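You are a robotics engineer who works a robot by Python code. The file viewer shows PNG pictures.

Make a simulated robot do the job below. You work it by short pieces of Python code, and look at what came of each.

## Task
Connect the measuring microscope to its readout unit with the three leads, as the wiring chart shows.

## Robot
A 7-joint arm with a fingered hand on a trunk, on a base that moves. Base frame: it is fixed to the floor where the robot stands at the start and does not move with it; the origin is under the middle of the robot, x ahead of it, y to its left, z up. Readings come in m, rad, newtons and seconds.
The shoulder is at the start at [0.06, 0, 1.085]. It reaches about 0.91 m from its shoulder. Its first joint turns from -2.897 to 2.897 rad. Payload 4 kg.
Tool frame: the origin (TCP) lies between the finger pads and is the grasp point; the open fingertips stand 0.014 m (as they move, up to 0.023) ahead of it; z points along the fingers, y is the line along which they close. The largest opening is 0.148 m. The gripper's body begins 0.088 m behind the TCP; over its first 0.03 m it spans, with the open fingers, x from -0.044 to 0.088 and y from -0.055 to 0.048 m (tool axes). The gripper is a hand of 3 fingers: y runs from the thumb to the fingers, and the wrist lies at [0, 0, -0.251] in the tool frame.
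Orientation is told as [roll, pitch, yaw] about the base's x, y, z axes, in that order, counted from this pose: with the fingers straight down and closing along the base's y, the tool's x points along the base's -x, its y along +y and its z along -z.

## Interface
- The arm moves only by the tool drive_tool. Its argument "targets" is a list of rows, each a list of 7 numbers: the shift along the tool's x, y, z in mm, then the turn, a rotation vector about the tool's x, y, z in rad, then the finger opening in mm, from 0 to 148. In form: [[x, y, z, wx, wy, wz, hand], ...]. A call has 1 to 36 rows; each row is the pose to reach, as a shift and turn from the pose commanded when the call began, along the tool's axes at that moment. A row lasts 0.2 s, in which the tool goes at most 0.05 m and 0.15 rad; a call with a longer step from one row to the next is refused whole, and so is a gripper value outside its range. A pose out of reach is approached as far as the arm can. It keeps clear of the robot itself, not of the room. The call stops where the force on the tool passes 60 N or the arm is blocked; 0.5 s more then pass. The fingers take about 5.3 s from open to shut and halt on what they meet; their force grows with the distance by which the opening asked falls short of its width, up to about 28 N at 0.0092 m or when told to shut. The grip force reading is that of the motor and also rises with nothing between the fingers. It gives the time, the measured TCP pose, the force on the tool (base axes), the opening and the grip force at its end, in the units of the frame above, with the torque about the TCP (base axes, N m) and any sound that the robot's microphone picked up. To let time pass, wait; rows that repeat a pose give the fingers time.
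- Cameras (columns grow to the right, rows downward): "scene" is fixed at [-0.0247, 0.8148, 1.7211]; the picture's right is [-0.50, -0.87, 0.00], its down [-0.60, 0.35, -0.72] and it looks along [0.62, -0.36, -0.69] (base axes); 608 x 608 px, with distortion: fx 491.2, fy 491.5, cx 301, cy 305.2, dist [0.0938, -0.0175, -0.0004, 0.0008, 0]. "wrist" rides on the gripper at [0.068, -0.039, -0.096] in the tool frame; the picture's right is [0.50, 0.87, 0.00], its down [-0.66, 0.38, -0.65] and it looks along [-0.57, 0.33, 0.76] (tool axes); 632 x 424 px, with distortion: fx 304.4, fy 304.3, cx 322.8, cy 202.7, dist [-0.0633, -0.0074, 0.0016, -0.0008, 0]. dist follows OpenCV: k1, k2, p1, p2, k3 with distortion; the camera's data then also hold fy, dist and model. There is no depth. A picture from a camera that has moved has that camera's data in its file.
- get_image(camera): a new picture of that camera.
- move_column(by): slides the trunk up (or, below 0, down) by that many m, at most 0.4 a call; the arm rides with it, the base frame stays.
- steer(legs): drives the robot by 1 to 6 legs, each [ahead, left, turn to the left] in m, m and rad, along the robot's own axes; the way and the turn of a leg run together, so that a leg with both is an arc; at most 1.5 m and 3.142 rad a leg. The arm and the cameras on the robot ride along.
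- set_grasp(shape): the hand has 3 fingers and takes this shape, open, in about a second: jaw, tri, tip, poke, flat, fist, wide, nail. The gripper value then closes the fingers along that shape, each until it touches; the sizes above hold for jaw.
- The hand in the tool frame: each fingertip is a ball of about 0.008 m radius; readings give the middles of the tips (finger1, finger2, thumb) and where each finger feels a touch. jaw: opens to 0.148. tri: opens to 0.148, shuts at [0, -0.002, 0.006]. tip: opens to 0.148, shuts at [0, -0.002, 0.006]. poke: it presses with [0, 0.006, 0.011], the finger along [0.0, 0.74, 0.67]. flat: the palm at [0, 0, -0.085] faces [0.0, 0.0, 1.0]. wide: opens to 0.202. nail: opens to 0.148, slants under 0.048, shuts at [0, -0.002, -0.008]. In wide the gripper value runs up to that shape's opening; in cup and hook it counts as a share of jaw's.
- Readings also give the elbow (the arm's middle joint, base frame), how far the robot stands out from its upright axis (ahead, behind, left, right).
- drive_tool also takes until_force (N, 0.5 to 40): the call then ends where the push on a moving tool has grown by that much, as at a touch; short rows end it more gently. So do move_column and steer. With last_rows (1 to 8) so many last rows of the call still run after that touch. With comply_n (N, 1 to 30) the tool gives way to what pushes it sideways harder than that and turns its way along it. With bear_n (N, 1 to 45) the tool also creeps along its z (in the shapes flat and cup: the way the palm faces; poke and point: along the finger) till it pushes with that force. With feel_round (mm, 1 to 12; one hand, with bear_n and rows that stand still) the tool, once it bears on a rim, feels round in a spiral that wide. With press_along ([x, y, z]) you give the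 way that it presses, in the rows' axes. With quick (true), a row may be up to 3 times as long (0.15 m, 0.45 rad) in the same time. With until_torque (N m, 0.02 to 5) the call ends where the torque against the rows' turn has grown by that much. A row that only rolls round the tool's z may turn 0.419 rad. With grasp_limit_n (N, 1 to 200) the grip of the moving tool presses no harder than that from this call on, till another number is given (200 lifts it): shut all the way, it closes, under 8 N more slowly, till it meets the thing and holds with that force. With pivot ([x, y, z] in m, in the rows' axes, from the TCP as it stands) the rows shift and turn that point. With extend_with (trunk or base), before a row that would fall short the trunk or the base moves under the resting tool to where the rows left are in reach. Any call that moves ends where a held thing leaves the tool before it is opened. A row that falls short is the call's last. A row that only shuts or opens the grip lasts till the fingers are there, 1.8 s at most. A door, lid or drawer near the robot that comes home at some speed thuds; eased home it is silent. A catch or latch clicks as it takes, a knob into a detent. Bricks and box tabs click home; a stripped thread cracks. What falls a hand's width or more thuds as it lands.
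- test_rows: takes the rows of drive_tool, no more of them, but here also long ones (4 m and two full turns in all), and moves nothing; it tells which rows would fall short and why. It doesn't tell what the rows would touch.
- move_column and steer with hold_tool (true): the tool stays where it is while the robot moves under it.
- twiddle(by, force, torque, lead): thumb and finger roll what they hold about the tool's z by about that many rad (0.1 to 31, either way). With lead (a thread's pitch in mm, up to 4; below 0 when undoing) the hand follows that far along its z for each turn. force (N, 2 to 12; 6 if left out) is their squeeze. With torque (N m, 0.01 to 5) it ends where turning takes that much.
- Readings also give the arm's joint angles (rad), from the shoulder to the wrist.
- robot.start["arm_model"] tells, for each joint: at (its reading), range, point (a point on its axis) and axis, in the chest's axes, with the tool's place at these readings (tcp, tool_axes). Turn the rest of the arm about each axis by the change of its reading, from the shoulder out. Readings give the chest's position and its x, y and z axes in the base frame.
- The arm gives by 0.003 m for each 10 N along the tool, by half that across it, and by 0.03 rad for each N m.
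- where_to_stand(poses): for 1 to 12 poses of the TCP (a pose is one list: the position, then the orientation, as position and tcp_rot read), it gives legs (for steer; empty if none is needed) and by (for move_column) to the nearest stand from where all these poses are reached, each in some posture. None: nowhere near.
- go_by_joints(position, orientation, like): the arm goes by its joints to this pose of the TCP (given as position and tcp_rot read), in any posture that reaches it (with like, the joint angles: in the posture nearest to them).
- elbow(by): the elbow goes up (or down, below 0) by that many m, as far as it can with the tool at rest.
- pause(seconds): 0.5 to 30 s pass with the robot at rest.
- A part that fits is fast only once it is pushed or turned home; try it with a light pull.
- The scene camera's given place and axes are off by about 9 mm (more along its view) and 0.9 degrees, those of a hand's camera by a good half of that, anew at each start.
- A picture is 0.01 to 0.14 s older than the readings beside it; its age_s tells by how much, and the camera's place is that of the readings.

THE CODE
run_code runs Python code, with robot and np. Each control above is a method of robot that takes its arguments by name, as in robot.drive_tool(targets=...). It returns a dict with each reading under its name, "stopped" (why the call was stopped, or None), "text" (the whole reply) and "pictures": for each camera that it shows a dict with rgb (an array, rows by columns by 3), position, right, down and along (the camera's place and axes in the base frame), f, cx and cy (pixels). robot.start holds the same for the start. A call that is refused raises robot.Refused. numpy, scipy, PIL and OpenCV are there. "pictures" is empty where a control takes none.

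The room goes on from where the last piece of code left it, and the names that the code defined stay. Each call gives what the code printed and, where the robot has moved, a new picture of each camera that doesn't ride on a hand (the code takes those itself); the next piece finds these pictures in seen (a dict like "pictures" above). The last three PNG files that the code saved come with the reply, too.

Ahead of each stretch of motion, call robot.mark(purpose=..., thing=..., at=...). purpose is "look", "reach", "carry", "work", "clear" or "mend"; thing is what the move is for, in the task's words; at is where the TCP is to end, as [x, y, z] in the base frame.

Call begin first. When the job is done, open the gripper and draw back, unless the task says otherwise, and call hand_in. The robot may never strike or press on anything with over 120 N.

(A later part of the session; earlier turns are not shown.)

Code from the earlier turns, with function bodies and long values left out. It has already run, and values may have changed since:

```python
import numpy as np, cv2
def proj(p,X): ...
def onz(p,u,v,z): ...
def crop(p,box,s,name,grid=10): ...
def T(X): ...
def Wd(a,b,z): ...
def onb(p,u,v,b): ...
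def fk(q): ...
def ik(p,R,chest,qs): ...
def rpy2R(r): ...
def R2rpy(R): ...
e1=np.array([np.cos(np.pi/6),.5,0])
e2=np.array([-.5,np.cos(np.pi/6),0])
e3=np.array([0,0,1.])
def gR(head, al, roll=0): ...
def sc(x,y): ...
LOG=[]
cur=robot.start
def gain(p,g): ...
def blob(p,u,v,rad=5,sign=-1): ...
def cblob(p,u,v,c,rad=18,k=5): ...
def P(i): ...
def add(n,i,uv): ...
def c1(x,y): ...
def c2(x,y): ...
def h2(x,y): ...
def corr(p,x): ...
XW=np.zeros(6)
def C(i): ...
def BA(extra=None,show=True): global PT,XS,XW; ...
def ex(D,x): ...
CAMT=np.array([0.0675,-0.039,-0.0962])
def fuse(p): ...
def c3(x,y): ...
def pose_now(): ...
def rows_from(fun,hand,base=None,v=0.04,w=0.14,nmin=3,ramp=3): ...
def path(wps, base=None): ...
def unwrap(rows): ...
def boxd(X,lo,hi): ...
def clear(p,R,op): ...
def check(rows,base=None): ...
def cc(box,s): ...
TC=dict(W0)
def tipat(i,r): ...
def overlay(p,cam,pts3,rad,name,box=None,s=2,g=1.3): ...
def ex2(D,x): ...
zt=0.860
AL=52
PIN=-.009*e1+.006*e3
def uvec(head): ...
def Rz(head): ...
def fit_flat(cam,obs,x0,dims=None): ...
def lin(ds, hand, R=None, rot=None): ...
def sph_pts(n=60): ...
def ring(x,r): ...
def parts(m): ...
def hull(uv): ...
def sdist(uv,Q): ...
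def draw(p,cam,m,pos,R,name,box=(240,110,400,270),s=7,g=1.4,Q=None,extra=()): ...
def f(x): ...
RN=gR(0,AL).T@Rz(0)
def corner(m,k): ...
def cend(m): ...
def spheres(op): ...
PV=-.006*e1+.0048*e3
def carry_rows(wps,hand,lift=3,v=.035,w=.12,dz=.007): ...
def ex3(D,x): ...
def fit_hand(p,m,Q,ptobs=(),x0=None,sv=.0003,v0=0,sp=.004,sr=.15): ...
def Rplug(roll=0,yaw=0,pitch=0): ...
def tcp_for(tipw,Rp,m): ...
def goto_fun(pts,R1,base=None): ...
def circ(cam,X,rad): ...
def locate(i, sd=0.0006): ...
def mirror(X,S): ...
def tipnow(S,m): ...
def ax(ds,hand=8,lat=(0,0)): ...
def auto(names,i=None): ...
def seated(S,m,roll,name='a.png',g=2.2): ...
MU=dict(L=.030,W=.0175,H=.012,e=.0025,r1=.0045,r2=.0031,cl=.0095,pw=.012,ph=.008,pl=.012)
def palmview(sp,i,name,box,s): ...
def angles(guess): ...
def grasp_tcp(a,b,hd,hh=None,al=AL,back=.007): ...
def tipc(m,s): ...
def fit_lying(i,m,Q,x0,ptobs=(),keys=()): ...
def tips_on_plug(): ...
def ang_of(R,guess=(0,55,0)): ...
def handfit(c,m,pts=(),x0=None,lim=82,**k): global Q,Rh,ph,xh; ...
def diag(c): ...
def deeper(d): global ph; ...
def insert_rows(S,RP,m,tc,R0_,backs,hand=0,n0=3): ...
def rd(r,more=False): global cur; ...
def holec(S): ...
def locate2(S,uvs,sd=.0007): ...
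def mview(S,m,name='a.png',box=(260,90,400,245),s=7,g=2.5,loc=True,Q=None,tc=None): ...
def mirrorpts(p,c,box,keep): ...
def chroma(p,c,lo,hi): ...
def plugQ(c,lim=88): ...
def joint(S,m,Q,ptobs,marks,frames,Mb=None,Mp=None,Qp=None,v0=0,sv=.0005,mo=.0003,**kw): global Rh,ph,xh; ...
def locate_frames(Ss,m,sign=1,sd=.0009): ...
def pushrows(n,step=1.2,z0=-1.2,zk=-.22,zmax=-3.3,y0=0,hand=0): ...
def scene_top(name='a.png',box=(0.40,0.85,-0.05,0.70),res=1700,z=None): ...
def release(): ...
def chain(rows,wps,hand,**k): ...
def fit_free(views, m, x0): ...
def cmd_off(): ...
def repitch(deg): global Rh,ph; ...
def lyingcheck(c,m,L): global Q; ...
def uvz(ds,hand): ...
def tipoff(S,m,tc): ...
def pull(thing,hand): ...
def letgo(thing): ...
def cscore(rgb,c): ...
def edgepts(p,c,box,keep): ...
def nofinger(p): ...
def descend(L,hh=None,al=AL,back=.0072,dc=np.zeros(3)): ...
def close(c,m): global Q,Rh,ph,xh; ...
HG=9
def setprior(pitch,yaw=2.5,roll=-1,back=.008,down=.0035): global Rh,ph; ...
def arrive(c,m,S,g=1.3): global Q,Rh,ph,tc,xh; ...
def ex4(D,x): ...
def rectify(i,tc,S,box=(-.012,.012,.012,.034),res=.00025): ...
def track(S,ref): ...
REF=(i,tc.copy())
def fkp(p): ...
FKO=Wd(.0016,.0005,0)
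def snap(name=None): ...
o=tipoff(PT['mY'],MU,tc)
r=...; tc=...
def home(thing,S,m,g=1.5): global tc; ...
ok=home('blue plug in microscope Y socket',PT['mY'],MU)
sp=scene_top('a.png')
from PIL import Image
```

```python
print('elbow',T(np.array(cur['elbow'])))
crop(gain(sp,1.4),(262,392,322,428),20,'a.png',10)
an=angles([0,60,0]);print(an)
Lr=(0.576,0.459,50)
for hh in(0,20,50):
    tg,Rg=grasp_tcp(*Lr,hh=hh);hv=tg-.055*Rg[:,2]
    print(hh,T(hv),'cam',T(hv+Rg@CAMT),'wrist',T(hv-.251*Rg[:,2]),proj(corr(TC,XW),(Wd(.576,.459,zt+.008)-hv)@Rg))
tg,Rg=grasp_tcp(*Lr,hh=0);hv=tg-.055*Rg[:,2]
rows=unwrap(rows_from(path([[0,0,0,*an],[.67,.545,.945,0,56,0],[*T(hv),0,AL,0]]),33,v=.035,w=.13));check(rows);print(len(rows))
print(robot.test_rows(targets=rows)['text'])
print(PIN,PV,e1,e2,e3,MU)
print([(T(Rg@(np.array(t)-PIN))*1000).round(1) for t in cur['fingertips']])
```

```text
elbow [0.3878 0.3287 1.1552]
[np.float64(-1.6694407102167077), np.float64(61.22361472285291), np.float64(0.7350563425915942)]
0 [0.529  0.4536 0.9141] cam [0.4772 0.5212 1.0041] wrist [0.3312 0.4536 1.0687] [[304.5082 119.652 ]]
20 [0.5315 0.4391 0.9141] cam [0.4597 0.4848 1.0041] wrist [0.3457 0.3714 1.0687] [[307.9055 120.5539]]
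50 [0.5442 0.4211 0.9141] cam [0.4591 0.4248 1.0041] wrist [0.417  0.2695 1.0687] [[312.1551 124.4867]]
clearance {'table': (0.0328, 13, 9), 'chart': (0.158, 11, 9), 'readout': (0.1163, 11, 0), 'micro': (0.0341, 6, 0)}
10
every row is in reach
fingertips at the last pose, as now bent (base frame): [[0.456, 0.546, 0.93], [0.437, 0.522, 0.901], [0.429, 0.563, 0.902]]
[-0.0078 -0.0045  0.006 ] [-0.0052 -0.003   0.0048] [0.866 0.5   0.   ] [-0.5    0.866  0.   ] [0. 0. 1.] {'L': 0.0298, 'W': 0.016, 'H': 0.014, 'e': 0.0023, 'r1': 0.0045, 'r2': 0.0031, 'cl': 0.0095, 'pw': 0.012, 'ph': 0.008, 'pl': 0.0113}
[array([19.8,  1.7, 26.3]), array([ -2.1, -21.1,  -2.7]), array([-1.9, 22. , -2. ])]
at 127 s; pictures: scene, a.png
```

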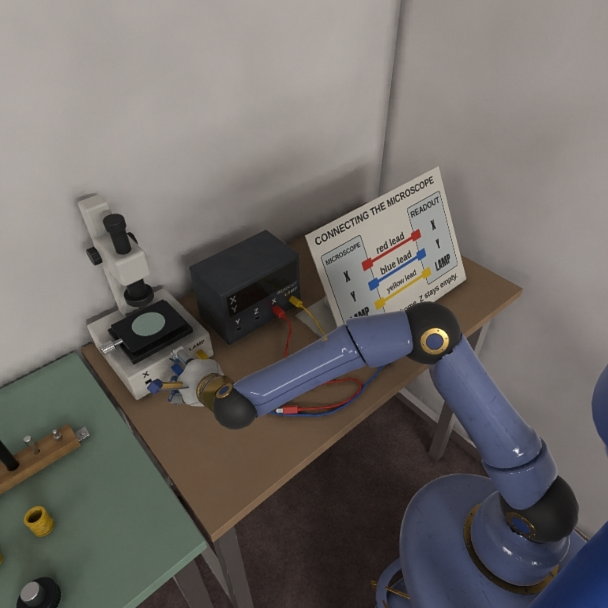

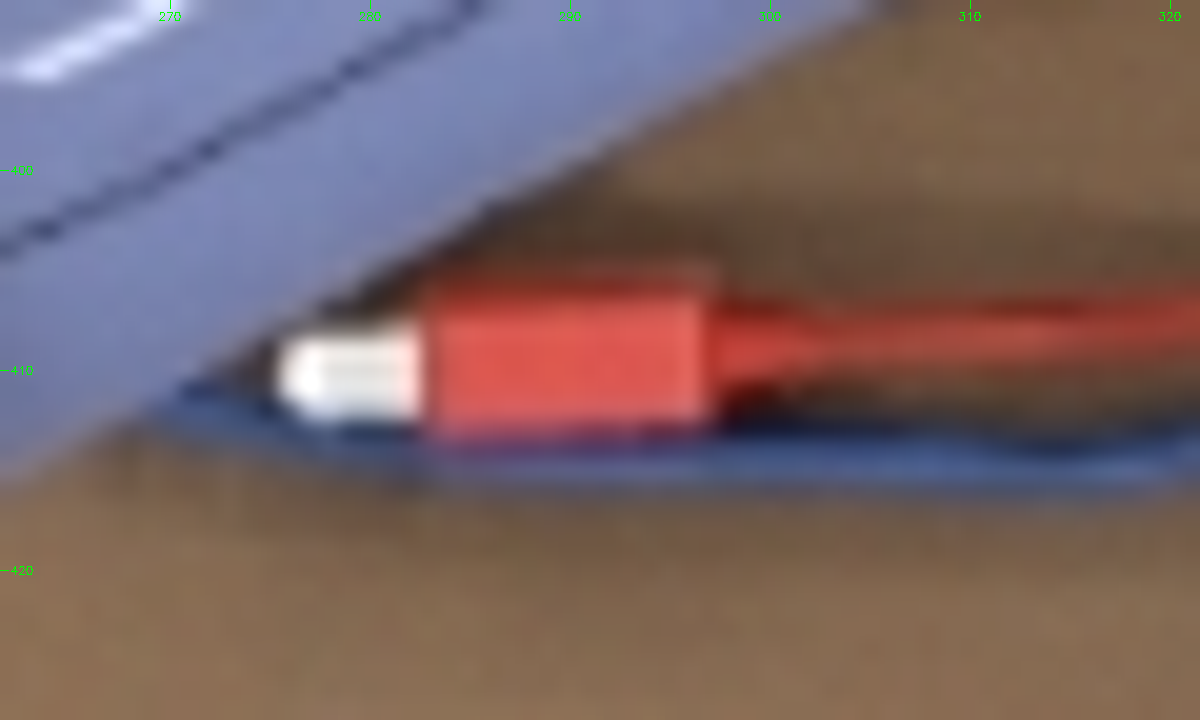

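```python
tg,Rg=grasp_tcp(*Lr,hh=0);hv=Wd(.55,.452,.922)
rows=unwrap(rows_from(path([[0,0,0,*an],[.67,.54,.942,0,56,0],[*T(hv),0,AL,0]]),33,v=.035,w=.13));assert check(rows)>.004
robot.mark(purpose='reach',thing='free plugs of the red and blue leads',at=list(hv))
r=robot.drive_tool(targets=rows);rd(r);p=snap()
crop(gain(p,1.4),(0,0,632,424),2,'c.png',50)
crop(gain(p,1.5),(220,90,380,250),7,'b.png',10)
sp=scene_top('a.png')
```

```text
clearance {'table': (0.0407, 13, 9), 'chart': (0.1495, 11, 9), 'readout': (0.1158, 11, 0), 'micro': (0.0331, 6, 0)}
t 129.8 stop None T [0.5474 0.4537 0.9227] F(a,b,z) [0.5 0.3 0.2] tq [-0.03, 0.02, 0.04] w 0.034 gf 0.0
   fingertips: [[0.0208, 0.0118, 0.0062], [-0.0213, 0.0121, 0.006], [0.0008, -0.0249, 0.0058]]
   joint angles: [0.223, -0.304, 0.956, 2.417, -1.1, 0.267, 2.669]
pic 49
at 130 s; pictures: scene, c.png, b.png, a.png
```

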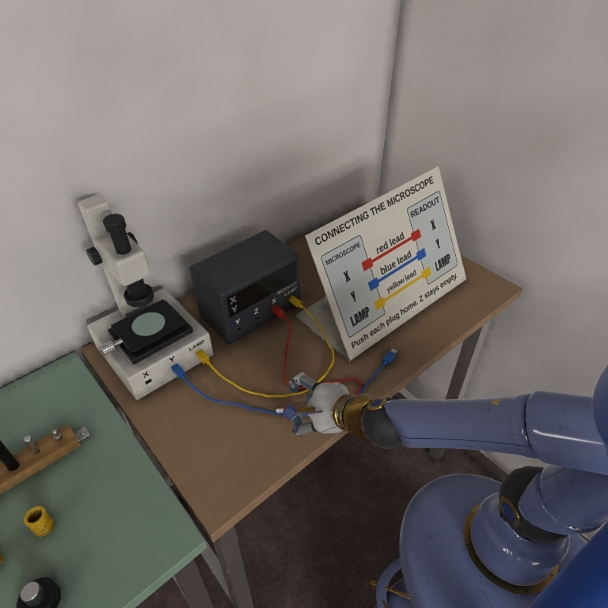

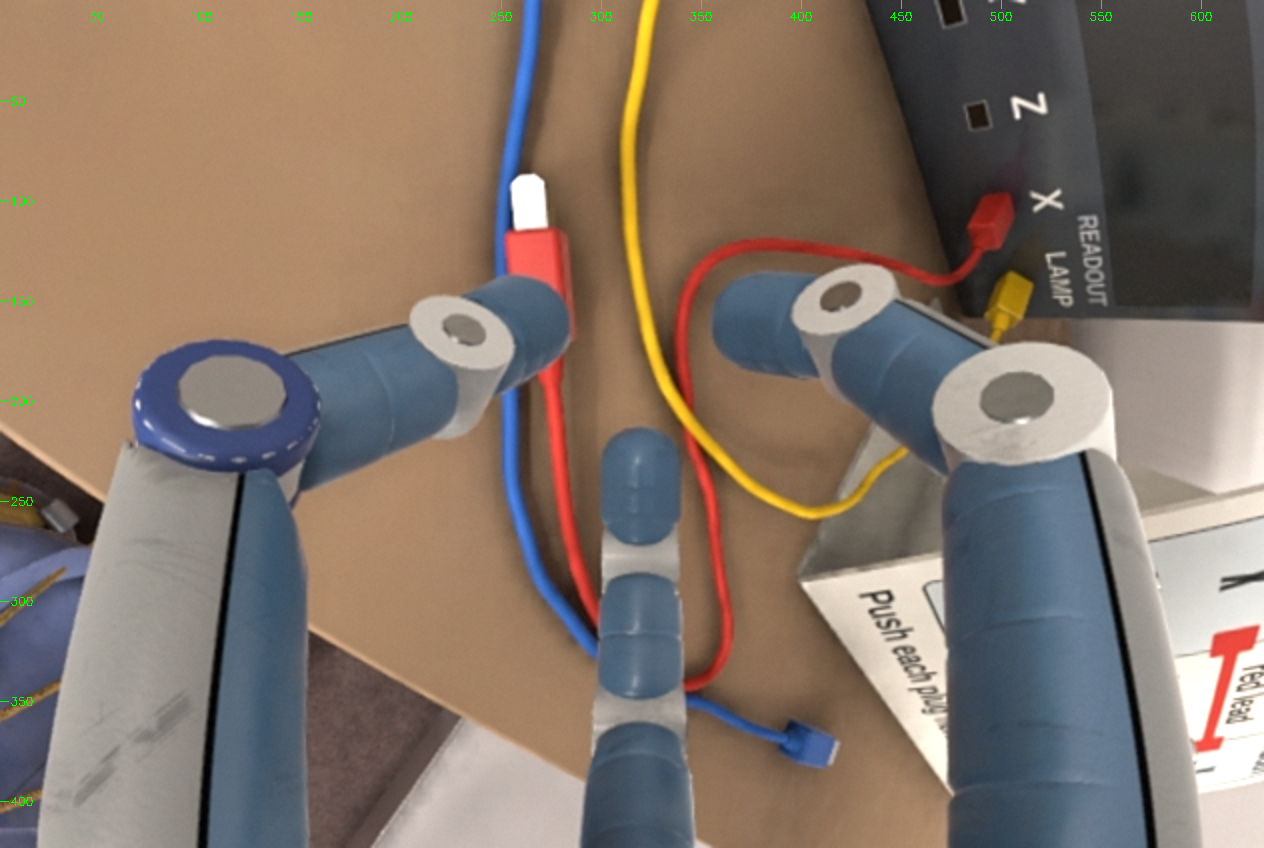

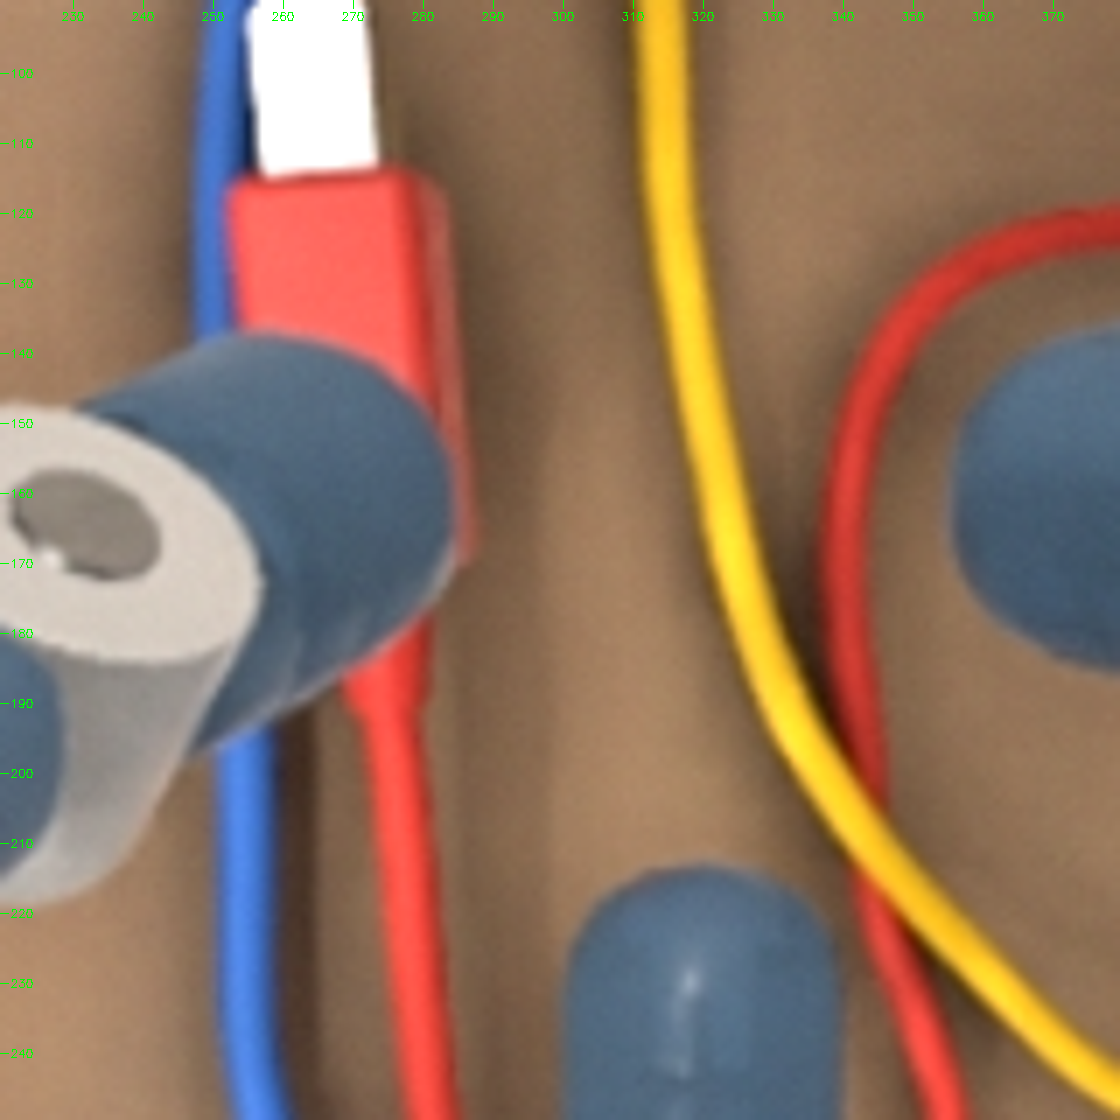

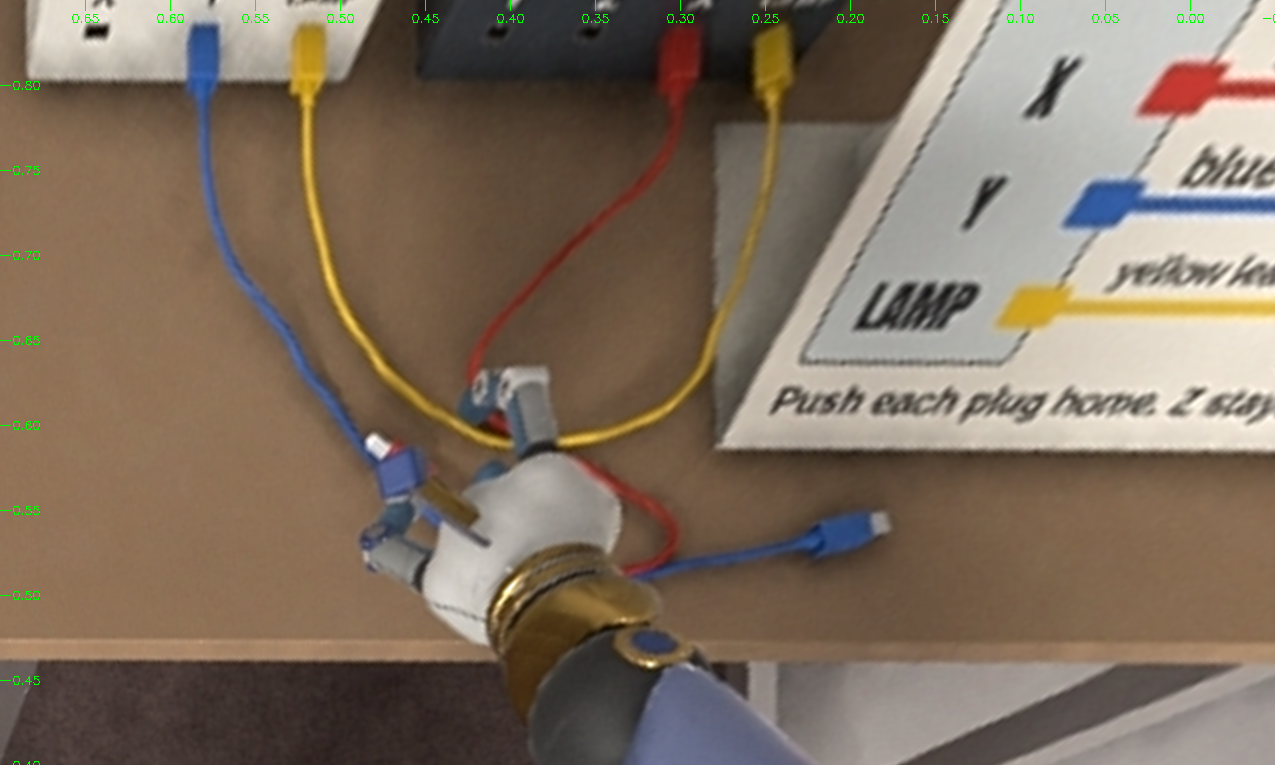

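```python
crop(gain(p,.9),(235,75,305,145),16,'b.png',10)
crop(gain(p,1.3),(375,345,435,395),18,'c.png',10)
crop(gain(sp,1.4),(372,340,408,376),26,'a.png',10)
```

```text
at 130 s; pictures: b.png, c.png, a.png
```

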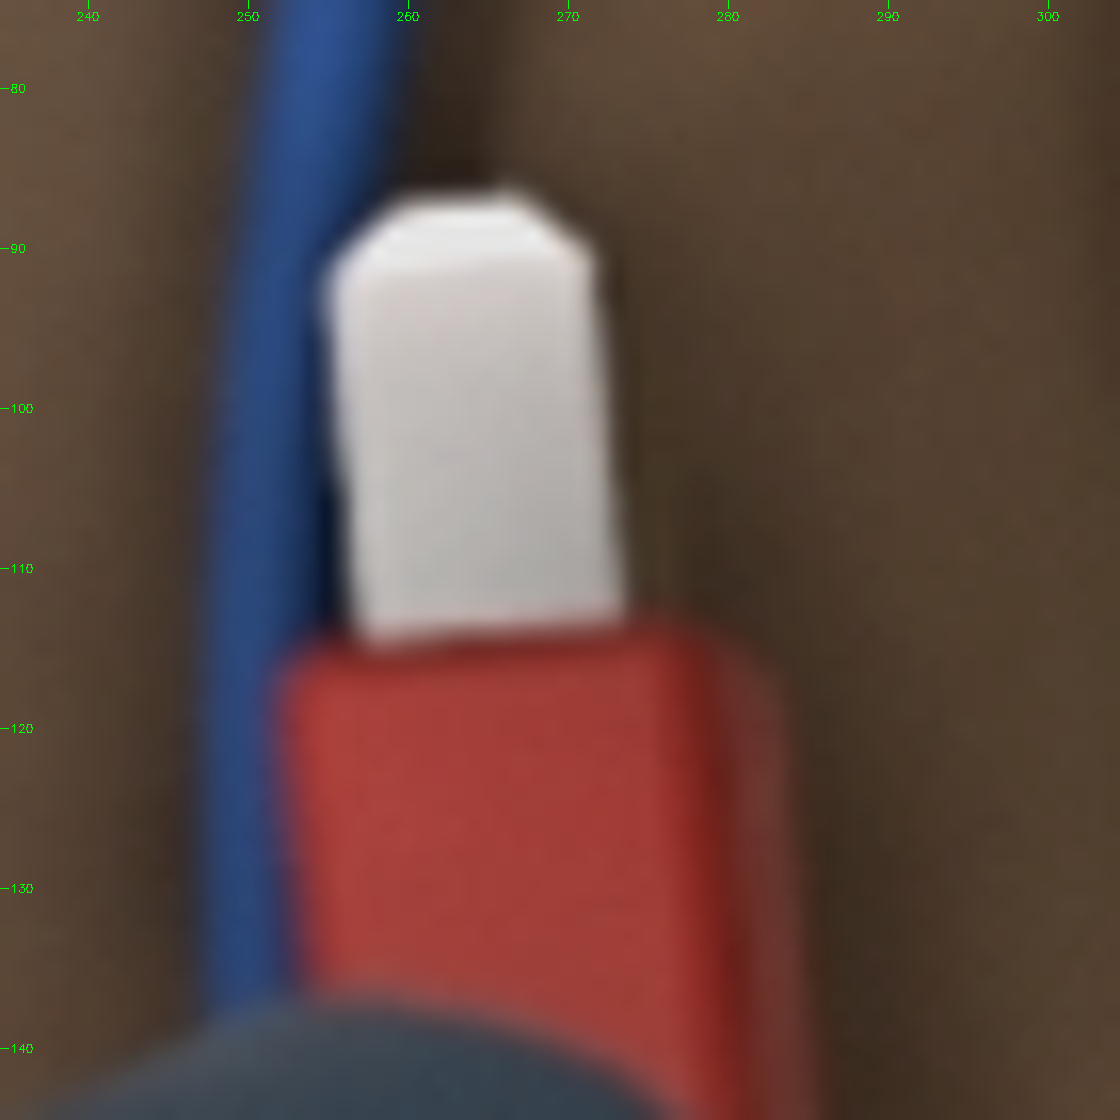

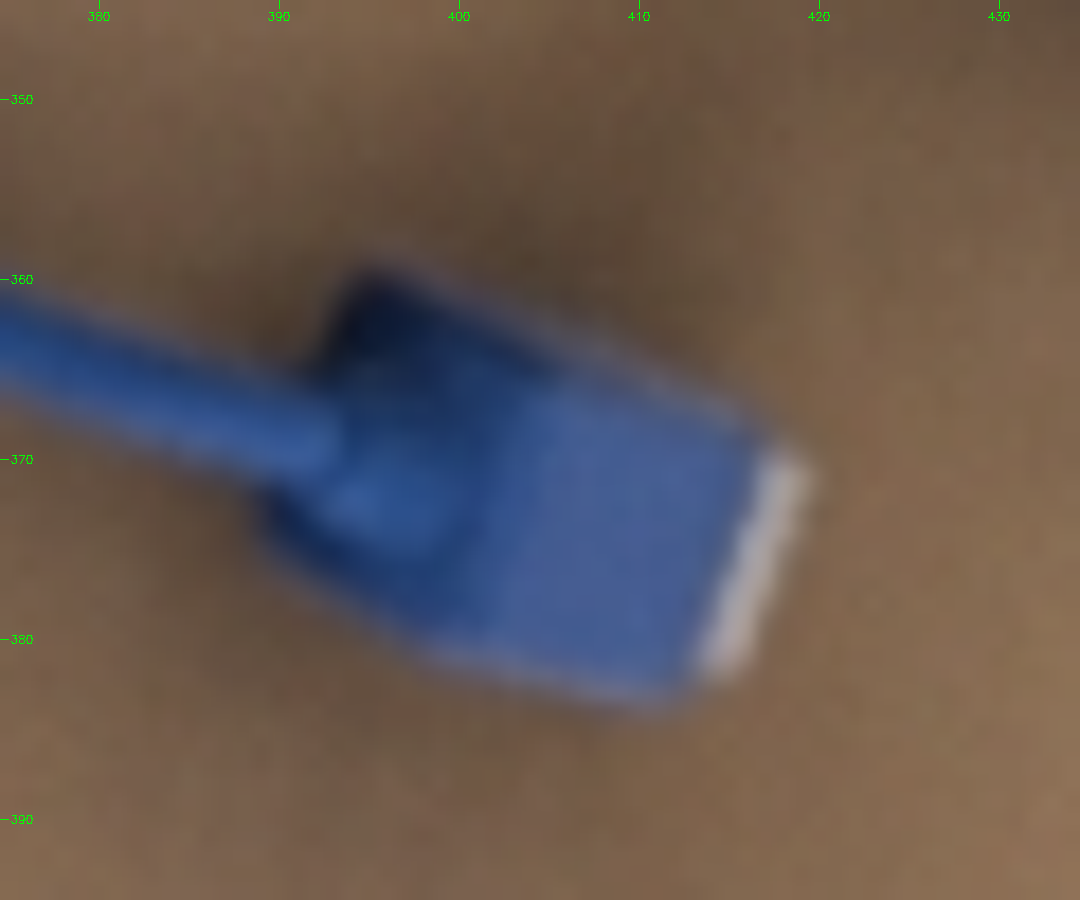

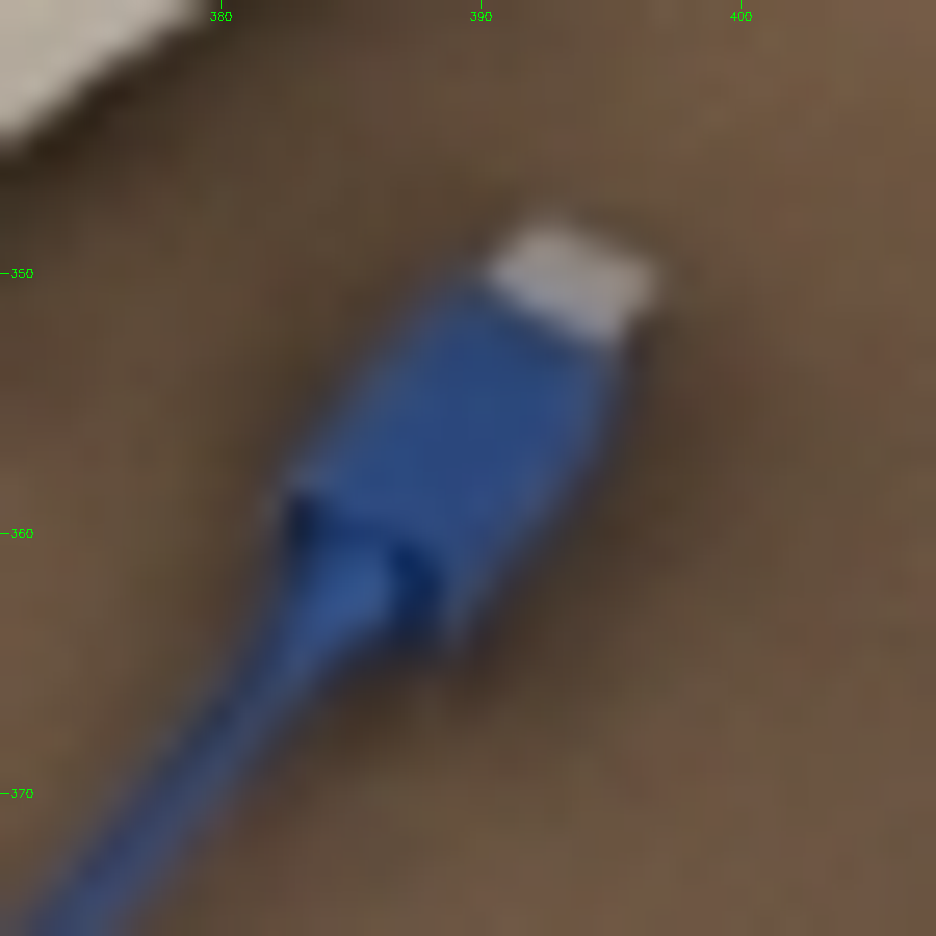

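```python
i=len(LOG)-1;kk=nofinger(p)
Q=edgepts(p,'r',(240,100,300,200),lambda u,v:kk(u,v) and v<191)
f16=cc((235,75),16)
for roll,pts in[(40,[((MU['L']/2+MU['pl'],.006,-.004),f16(330,285)),((MU['L']/2+MU['pl'],.006,.004),f16(590,255))]),(-45,[((MU['L']/2+MU['pl'],.006,.004),f16(330,285)),((MU['L']/2+MU['pl'],-.006,.004),f16(590,255))])]:
    pos,R,x=fit_free([(C(i),Q,pts)],MU,[.576,.459,zt+.0095,50,0,roll])
    draw(p,C(i),MU,pos,R,'a.png' if roll>0 else 'b.png',box=(220,75,340,215),s=7,g=1.1,Q=Q)
    if roll>0: posr,Rr=pos,R
Qb=edgepts(p,'b',(380,345,430,395),lambda u,v:u>391)
Lb,_=fit_lying(i,MU,Qb,(.536,.203,-75))
draw(p,C(i),MU,Wd(Lb[0],Lb[1],zt+.007),Rz(Lb[2]),'c.png',box=(365,335,445,405),s=12,g=1.3,Q=Qb)
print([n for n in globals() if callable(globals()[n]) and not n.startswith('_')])
```

```text
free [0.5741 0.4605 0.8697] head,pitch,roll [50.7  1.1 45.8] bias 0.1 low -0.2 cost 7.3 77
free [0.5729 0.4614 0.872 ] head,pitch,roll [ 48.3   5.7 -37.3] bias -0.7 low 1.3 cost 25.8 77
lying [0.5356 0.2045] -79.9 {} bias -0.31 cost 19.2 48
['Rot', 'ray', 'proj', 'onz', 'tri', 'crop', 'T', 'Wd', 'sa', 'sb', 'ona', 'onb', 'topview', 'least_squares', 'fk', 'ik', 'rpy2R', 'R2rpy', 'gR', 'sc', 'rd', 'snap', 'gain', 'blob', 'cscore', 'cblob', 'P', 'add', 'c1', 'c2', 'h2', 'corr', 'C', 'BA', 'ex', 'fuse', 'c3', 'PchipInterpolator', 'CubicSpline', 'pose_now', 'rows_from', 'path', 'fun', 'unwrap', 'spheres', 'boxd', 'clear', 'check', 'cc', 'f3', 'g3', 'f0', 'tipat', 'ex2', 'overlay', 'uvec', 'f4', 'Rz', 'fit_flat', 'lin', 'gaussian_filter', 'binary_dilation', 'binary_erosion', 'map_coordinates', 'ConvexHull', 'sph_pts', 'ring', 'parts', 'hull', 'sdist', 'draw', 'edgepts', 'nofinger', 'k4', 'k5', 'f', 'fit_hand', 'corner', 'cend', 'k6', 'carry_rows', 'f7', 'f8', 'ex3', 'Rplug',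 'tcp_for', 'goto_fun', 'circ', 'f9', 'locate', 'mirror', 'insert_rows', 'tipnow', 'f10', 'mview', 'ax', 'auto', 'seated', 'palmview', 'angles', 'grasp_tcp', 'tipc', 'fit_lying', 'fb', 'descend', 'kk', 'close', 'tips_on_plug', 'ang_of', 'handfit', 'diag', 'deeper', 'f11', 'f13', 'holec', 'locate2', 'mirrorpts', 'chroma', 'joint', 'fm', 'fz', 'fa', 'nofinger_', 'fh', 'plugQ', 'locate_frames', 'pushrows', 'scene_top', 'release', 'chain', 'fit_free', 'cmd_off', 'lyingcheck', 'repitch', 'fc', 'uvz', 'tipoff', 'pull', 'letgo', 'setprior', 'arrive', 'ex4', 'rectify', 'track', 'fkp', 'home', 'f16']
at 130 s; pictures: a.png, b.png, c.png
```

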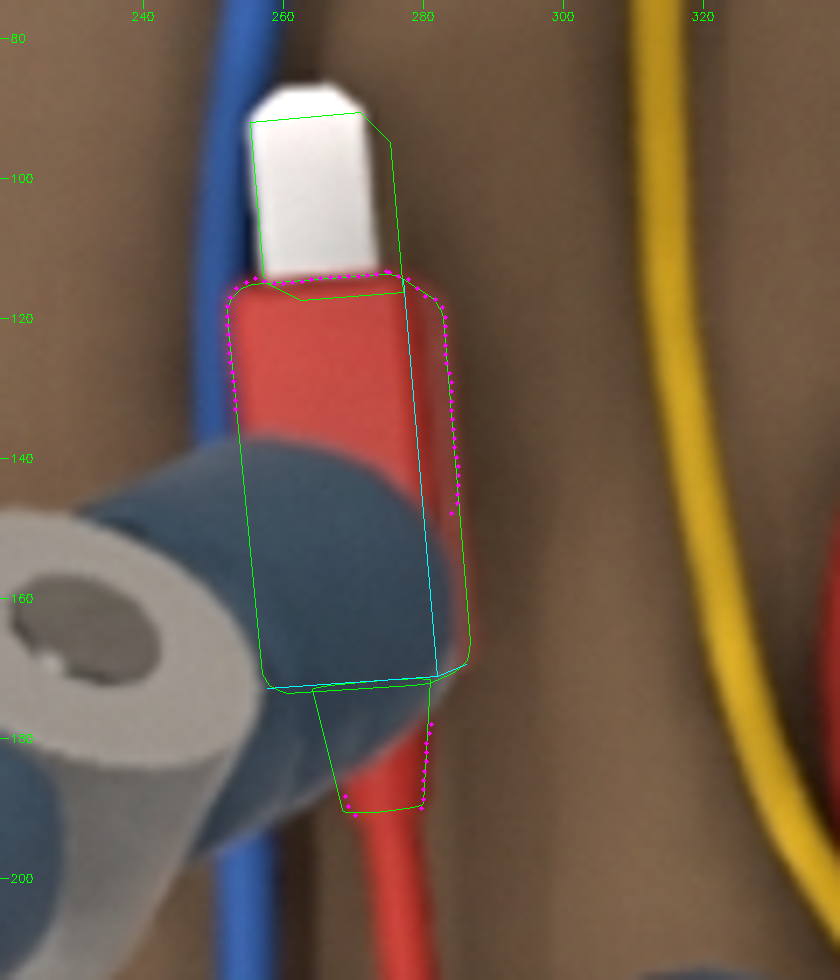

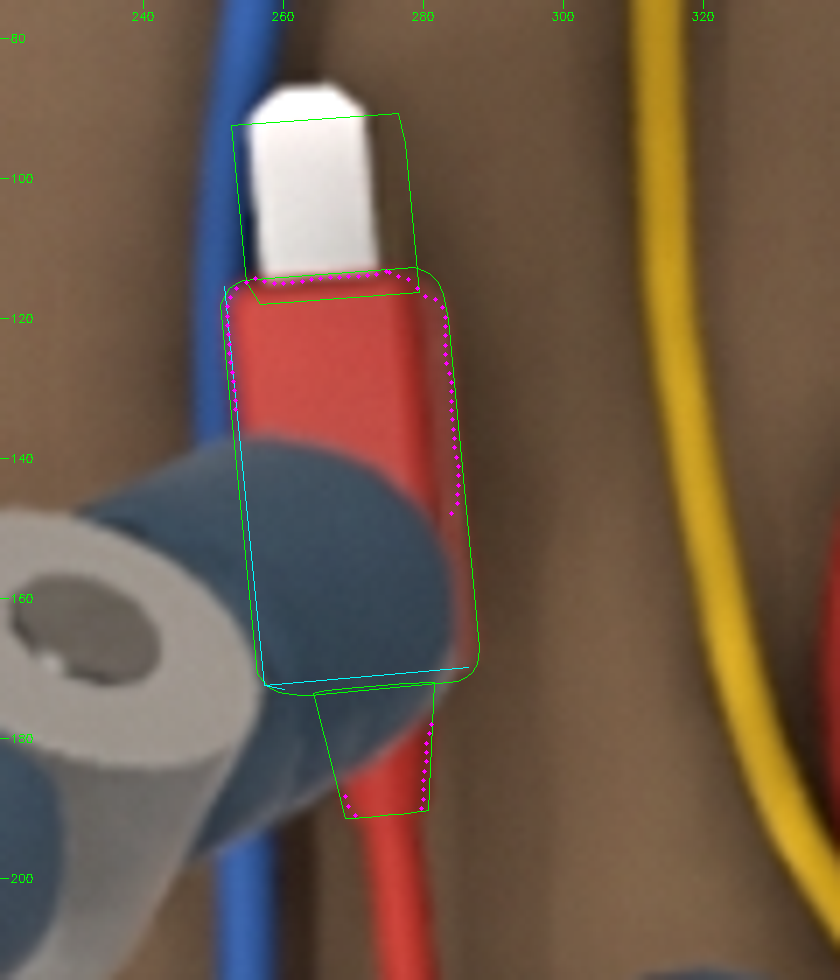

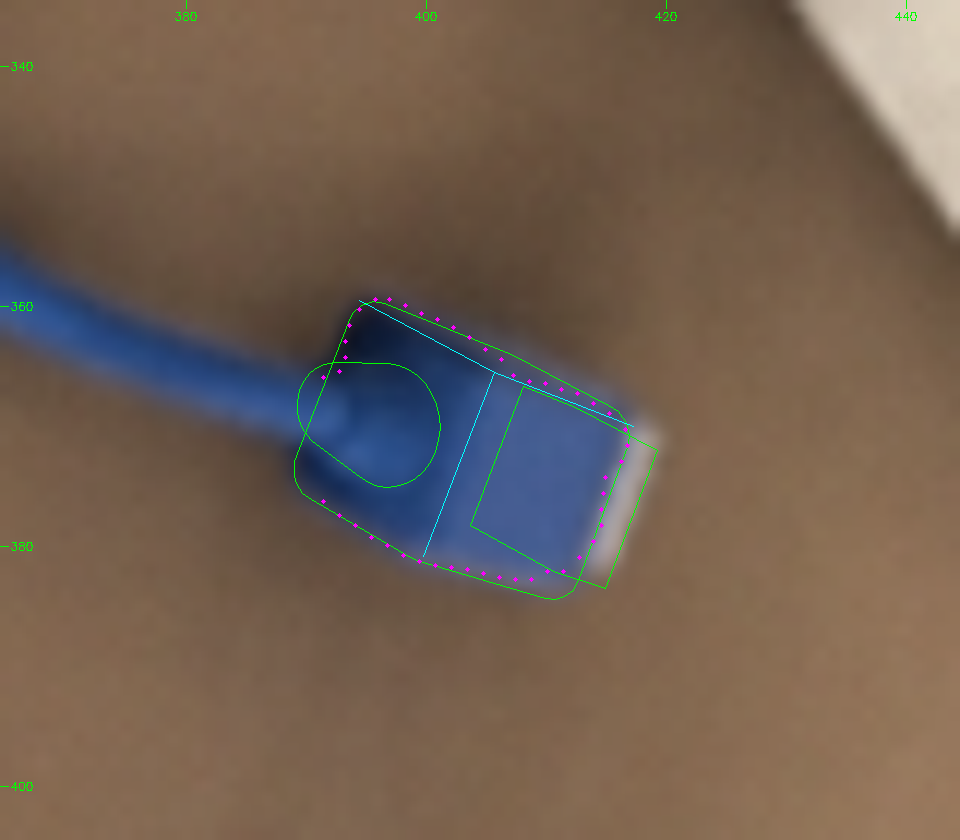

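```python
cam=C(49);Rp0=Rz(50.7);Or=np.array([*posr[:2],zt])
loc=lambda X:(np.asarray(X)-Or)@Rp0*1000
c2_=cc((0,0),2)
BL=[(534,2),(528,60),(518,120),(510,170),(503,220),(503,260),(509,400),(511,470),(520,525),(540,585),(570,625),(596,655)]
YL=[(650,2),(640,60),(630,130),(629,200),(635,270),(648,340),(668,390),(700,438),(750,488),(810,513)]
RL=[(553,400),(558,480),(570,550),(592,610)]
CB=np.array([onz(cam,*c2_(*q),zt+.003) for q in BL]);CY=np.array([onz(cam,*c2_(*q),zt+.003) for q in YL]);CR=np.array([onz(cam,*c2_(*q),zt+z) for q,z in zip(RL,(.009,.007,.004,.003))])
print(loc(CB).round(1));print(loc(CY).round(1));print(loc(CR).round(1))
print([T(x)[:2].round(3) for x in CB])
sph=spheres(33);print(sph)
```

```text
[[  76.8   -8.7    3. ]
 [  61.    -5.6    3. ]
 [  44.8   -1.1    3. ]
 [  31.6    2.5    3. ]
 [  18.6    5.8    3. ]
 [   8.2    6.8    3. ]
 [ -29.1    8.7    3. ]
 [ -48.5   10.2    3. ]
 [ -64.9    9.1    3. ]
 [ -85.1    4.5    3. ]
 [-102.1   -4.7    3. ]
 [-116.8  -13.7    3. ]]
[[  88.1  -52.1    3. ]
 [  69.2  -46.5    3. ]
 [  47.4  -40.8    3. ]
 [  26.3  -38.8    3. ]
 [   4.9  -39.7    3. ]
 [ -17.5  -43.7    3. ]
 [ -35.1  -51.7    3. ]
 [ -54.9  -66.7    3. ]
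 [ -81.2  -95.     3. ]
 [-104.6 -138.7    3. ]]
[[ -30.1   -1.5    9. ]
 [ -53.7   -2.3    7. ]
 [ -77.4   -6.4    4. ]
 [-100.6  -13.5    3. ]]
[array([0.629, 0.514]), array([0.617, 0.504]), array([0.603, 0.494]), array([0.592, 0.487]), array([0.581, 0.479]), array([0.574, 0.471]), array([0.549, 0.444]), array([0.535, 0.429]), array([0.526, 0.416]), array([0.517, 0.397]), array([0.513, 0.379]), array([0.511, 0.361])]
[[ 0.0355  0.0205 -0.085   0.0095]
 [ 0.0406  0.0234 -0.0625  0.0095]
 [ 0.0456  0.0263 -0.04    0.0095]
 [ 0.0399  0.023  -0.0248  0.0095]
 [ 0.0342  0.0197 -0.0096  0.0095]
 [ 0.0277  0.016  -0.0018  0.0095]
 [ 0.0212  0.0122  0.006   0.008 ]
 [-0.0355  0.0205 -0.085   0.0095]
 [-0.0406  0.0234 -0.0625  0.0095]
 [-0.0456  0.0263 -0.04    0.0095]
 [-0.0399  0.023  -0.0248  0.0095]
 [-0.0342  0.0197 -0.0096  0.0095]
 [-0.0277  0.016  -0.0018  0.0095]
 [-0.0212  0.0122  0.006   0.008 ]
 [ 0.     -0.041  -0.085   0.0095]
 [ 0.     -0.0468 -0.0625  0.0095]
 [ 0.     -0.0526 -0.04    0.0095]
 [ 0.     -0.0461 -0.0248  0.0095]
 [ 0.     -0.0395 -0.0096  0.0095]
 [ 0.     -0.032  -0.0018  0.0095]
 [ 0.     -0.0245  0.006   0.008 ]
 [ 0.04    0.     -0.09    0.004 ]
 [ 0.04    0.     -0.101   0.004 ]
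 [ 0.04    0.     -0.111   0.004 ]
 [ 0.04    0.     -0.122   0.004 ]
 [ 0.04    0.     -0.132   0.004 ]
 [ 0.0386  0.0114 -0.09    0.004 ]
 [ 0.0386  0.0114 -0.101   0.004 ]
 [ 0.0386  0.0114 -0.111   0.004 ]
 [ 0.0386  0.0114 -0.122   0.004 ]
 [ 0.0386  0.0114 -0.132   0.004 ]
 [ 0.0346  0.022  -0.09    0.004 ]
 [ 0.0346  0.022  -0.101   0.004 ]
 [ 0.0346  0.022  -0.111   0.004 ]
 [ 0.0346  0.022  -0.122   0.004 ]
 [ 0.0346  0.022  -0.132   0.004 ]
 [ 0.0283  0.0311 -0.09    0.004 ]
 [ 0.0283  0.0311 -0.101   0.004 ]
 [ 0.0283  0.0311 -0.111   0.004 ]
 [ 0.0283  0.0311 -0.122   0.004 ]
 [ 0.0283  0.0311 -0.132   0.004 ]
 [ 0.02    0.0381 -0.09    0.004 ]
 [ 0.02    0.0381 -0.101   0.004 ]
 [ 0.02    0.0381 -0.111   0.004 ]
 [ 0.02    0.0381 -0.122   0.004 ]
 [ 0.02    0.0381 -0.132   0.004 ]
 [ 0.0104  0.0425 -0.09    0.004 ]
 [ 0.0104  0.0425 -0.101   0.004 ]
 [ 0.0104  0.0425 -0.111   0.004 ]
 [ 0.0104  0.0425 -0.122   0.004 ]
 [ 0.0104  0.0425 -0.132   0.004 ]
 [ 0.      0.044  -0.09    0.004 ]
 [ 0.      0.044  -0.101   0.004 ]
 [ 0.      0.044  -0.111   0.004 ]
 [ 0.      0.044  -0.122   0.004 ]
 [ 0.      0.044  -0.132   0.004 ]
 [-0.0104  0.0425 -0.09    0.004 ]
 [-0.0104  0.0425 -0.101   0.004 ]
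 [-0.0104  0.0425 -0.111   0.004 ]
 [-0.0104  0.0425 -0.122   0.004 ]
 [-0.0104  0.0425 -0.132   0.004 ]
 [-0.02    0.0381 -0.09    0.004 ]
 [-0.02    0.0381 -0.101   0.004 ]
 [-0.02    0.0381 -0.111   0.004 ]
 [-0.02    0.0381 -0.122   0.004 ]
 [-0.02    0.0381 -0.132   0.004 ]
 [-0.0283  0.0311 -0.09    0.004 ]
 [-0.0283  0.0311 -0.101   0.004 ]
 [-0.0283  0.0311 -0.111   0.004 ]
 [-0.0283  0.0311 -0.122   0.004 ]
 [-0.0283  0.0311 -0.132   0.004 ]
 [-0.0346  0.022  -0.09    0.004 ]
 [-0.0346  0.022  -0.101   0.004 ]
 [-0.0346  0.022  -0.111   0.004 ]
 [-0.0346  0.022  -0.122   0.004 ]
 [-0.0346  0.022  -0.132   0.004 ]
 [-0.0386  0.0114 -0.09    0.004 ]
 [-0.0386  0.0114 -0.101   0.004 ]
 [-0.0386  0.0114 -0.111   0.004 ]
 [-0.0386  0.0114 -0.122   0.004 ]
 [-0.0386  0.0114 -0.132   0.004 ]
 [-0.04    0.     -0.09    0.004 ]
 [-0.04    0.     -0.101   0.004 ]
 [-0.04    0.     -0.111   0.004 ]
 [-0.04    0.     -0.122   0.004 ]
 [-0.04    0.     -0.132   0.004 ]
 [-0.0386 -0.0114 -0.09    0.004 ]
 [-0.0386 -0.0114 -0.101   0.004 ]
 [-0.0386 -0.0114 -0.111   0.004 ]
 [-0.0386 -0.0114 -0.122   0.004 ]
 [-0.0386 -0.0114 -0.132   0.004 ]
 [-0.0346 -0.022  -0.09    0.004 ]
 [-0.0346 -0.022  -0.101   0.004 ]
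 [-0.0346 -0.022  -0.111   0.004 ]
 [-0.0346 -0.022  -0.122   0.004 ]
 [-0.0346 -0.022  -0.132   0.004 ]
 [-0.0283 -0.0311 -0.09    0.004 ]
 [-0.0283 -0.0311 -0.101   0.004 ]
 [-0.0283 -0.0311 -0.111   0.004 ]
 [-0.0283 -0.0311 -0.122   0.004 ]
 [-0.0283 -0.0311 -0.132   0.004 ]
 [-0.02   -0.0381 -0.09    0.004 ]
 [-0.02   -0.0381 -0.101   0.004 ]
 [-0.02   -0.0381 -0.111   0.004 ]
 [-0.02   -0.0381 -0.122   0.004 ]
 [-0.02   -0.0381 -0.132   0.004 ]
 [-0.0104 -0.0425 -0.09    0.004 ]
 [-0.0104 -0.0425 -0.101   0.004 ]
 [-0.0104 -0.0425 -0.111   0.004 ]
 [-0.0104 -0.0425 -0.122   0.004 ]
 [-0.0104 -0.0425 -0.132   0.004 ]
 [-0.     -0.044  -0.09    0.004 ]
 [-0.     -0.044  -0.101   0.004 ]
 [-0.     -0.044  -0.111   0.004 ]
 [-0.     -0.044  -0.122   0.004 ]
 [-0.     -0.044  -0.132   0.004 ]
 [ 0.0104 -0.0425 -0.09    0.004 ]
 [ 0.0104 -0.0425 -0.101   0.004 ]
 [ 0.0104 -0.0425 -0.111   0.004 ]
 [ 0.0104 -0.0425 -0.122   0.004 ]
 [ 0.0104 -0.0425 -0.132   0.004 ]
 [ 0.02   -0.0381 -0.09    0.004 ]
 [ 0.02   -0.0381 -0.101   0.004 ]
 [ 0.02   -0.0381 -0.111   0.004 ]
 [ 0.02   -0.0381 -0.122   0.004 ]
 [ 0.02   -0.0381 -0.132   0.004 ]
 [ 0.0283 -0.0311 -0.09    0.004 ]
 [ 0.0283 -0.0311 -0.101   0.004 ]
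 [ 0.0283 -0.0311 -0.111   0.004 ]
 [ 0.0283 -0.0311 -0.122   0.004 ]
 [ 0.0283 -0.0311 -0.132   0.004 ]
 [ 0.0346 -0.022  -0.09    0.004 ]
 [ 0.0346 -0.022  -0.101   0.004 ]
 [ 0.0346 -0.022  -0.111   0.004 ]
 [ 0.0346 -0.022  -0.122   0.004 ]
 [ 0.0346 -0.022  -0.132   0.004 ]
 [ 0.0386 -0.0114 -0.09    0.004 ]
 [ 0.0386 -0.0114 -0.101   0.004 ]
 [ 0.0386 -0.0114 -0.111   0.004 ]
 [ 0.0386 -0.0114 -0.122   0.004 ]
 [ 0.0386 -0.0114 -0.132   0.004 ]
 [ 0.      0.     -0.15    0.03  ]
 [ 0.      0.     -0.16    0.03  ]
 [ 0.      0.     -0.17    0.03  ]
 [ 0.      0.     -0.19    0.03  ]
 [ 0.      0.     -0.21    0.03  ]
 [ 0.      0.     -0.251   0.04  ]
 [ 0.0715 -0.041  -0.1022  0.02  ]]
at 130 s; pictures: none, as the robot has not moved
```

```python
tiles=[]
for i in range(20,49):
    cam=C(i);d=posr-cam['position']
    if d@cam['along']<.05: continue
    u,v=proj(cam,posr)[0]
    if 0<u<632 and 0<v<424 and abs(d@cam['right'])/(d@cam['along'])<1.3 and abs(d@cam['down'])/(d@cam['along'])<1:
        h=int(min(100,.06*304/(d@cam['along'])))
        im=Image.fromarray(gain(LOG[i],1.3)['rgb']).crop((int(u)-h,int(v)-h,int(u)+h,int(v)+h)).resize((300,300),Image.BICUBIC);a=np.array(im);cv2.putText(a,str(i),(5,20),0,.7,(0,255,0),2);tiles.append(a);print(i,round(u),round(v),round(np.linalg.norm(d),2))
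while len(tiles)%4: tiles.append(np.zeros((300,300,3),np.uint8))
if tiles: Image.fromarray(np.vstack([np.hstack(tiles[k:k+4]) for k in range(0,len(tiles),4)])).save('a.png')
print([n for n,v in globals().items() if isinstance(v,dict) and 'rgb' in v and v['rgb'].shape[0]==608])
```

```text
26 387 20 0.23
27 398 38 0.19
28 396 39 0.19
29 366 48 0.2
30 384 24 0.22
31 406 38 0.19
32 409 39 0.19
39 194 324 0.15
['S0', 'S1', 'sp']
at 130 s; pictures: a.png
```

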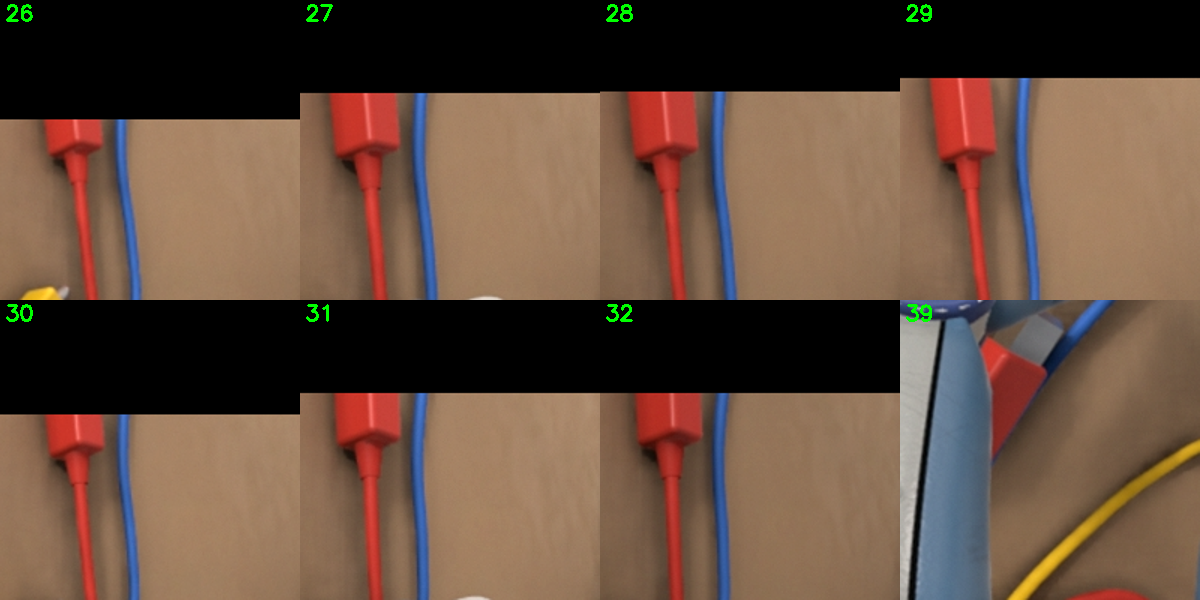

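```python
print(RN)
for i in range(36,50):
    q=LOG[i];d=q['rd'];print(i,d['t'],T(q['tcp']),'w',d['grip_width'],'gf',d['grip_force'],'F',T(np.array(d['ft_force'])).round(1),'tipz',[round(float((q['tcp']+q['R']@np.array(t))[2]-zt)*1000,1) for t in d['fingertips']])
tips_on_plug()
```

```text
[[ 0.5332  0.5     0.6824]
 [ 0.3078 -0.866   0.394 ]
 [ 0.788   0.     -0.6157]]
36 97.0 [0.7852 0.5292 0.9101] w 0.0219 gf 27.9 F [-4.1  2.2  4. ] tipz [54.1, 43.2, 43.5]
37 98.3 [0.784  0.5292 0.9093] w 0.0217 gf 28.2 F [3.6 1.7 2.5] tipz [53.2, 42.4, 42.7]
38 101.0 [0.7624 0.5286 0.9292] w 0.0323 gf 0.0 F [-0.8 -0.9  0.1] tipz [84.6, 55.5, 56.8]
39 104.3 [0.5641 0.5255 0.9082] w 0.0327 gf 0.0 F [ 0.4 -0.2 -0.1] tipz [63.6, 35.3, 35.5]
40 107.7 [0.5667 0.5564 0.8813] w 0.0266 gf 0.0 F [ 0.5 -0.3  1.9] tipz [33.8, 8.9, 9.5]
41 109.2 [0.5674 0.5575 0.8795] w 0.0187 gf 10.3 F [ 0.9 -0.5 -0.1] tipz [24.2, 12.6, 10.5]
42 115.9 [0.7626 0.5905 0.909 ] w 0.0187 gf 28.5 F [-0.5 -0.6  0.1] tipz [51.2, 40.4, 40.8]
43 116.8 [0.7672 0.5878 0.9095] w 0.0192 gf 27.9 F [-0.2 -0.3 -0.1] tipz [51.7, 41.2, 41.0]
44 117.5 [0.7675 0.5903 0.9099] w 0.0193 gf 28.0 F [-0.2 -0.1 -0.3] tipz [52.2, 41.7, 41.4]
45 120.4 [0.7767 0.5903 0.9092] w 0.0194 gf 27.6 F [-2.7  0.3  0.8] tipz [51.5, 41.0, 40.6]
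46 123.2 [0.7822 0.5904 0.909 ] w 0.0193 gf 27.9 F [-5.2  0.3  2.5] tipz [52.0, 40.8, 40.4]
47 124.7 [0.7811 0.5894 0.9086] w 0.0192 gf 27.9 F [6.4 2.5 0.4] tipz [51.4, 41.5, 40.1]
48 127.4 [0.7598 0.5885 0.9294] w 0.0331 gf 0.0 F [0.5 0.1 0. ] tipz [87.7, 56.0, 56.1]
49 129.8 [0.549  0.4526 0.9229] w 0.034 gf 0.0 F [0.5 0.3 0.2] tipz [78.0, 49.3, 50.1]
tips on plug [[7.7, 0.0, 29.8], [-10.1, -21.2, -2.0], [-9.0, 21.9, -1.6]]
at 130 s; pictures: none, as the robot has not moved
```

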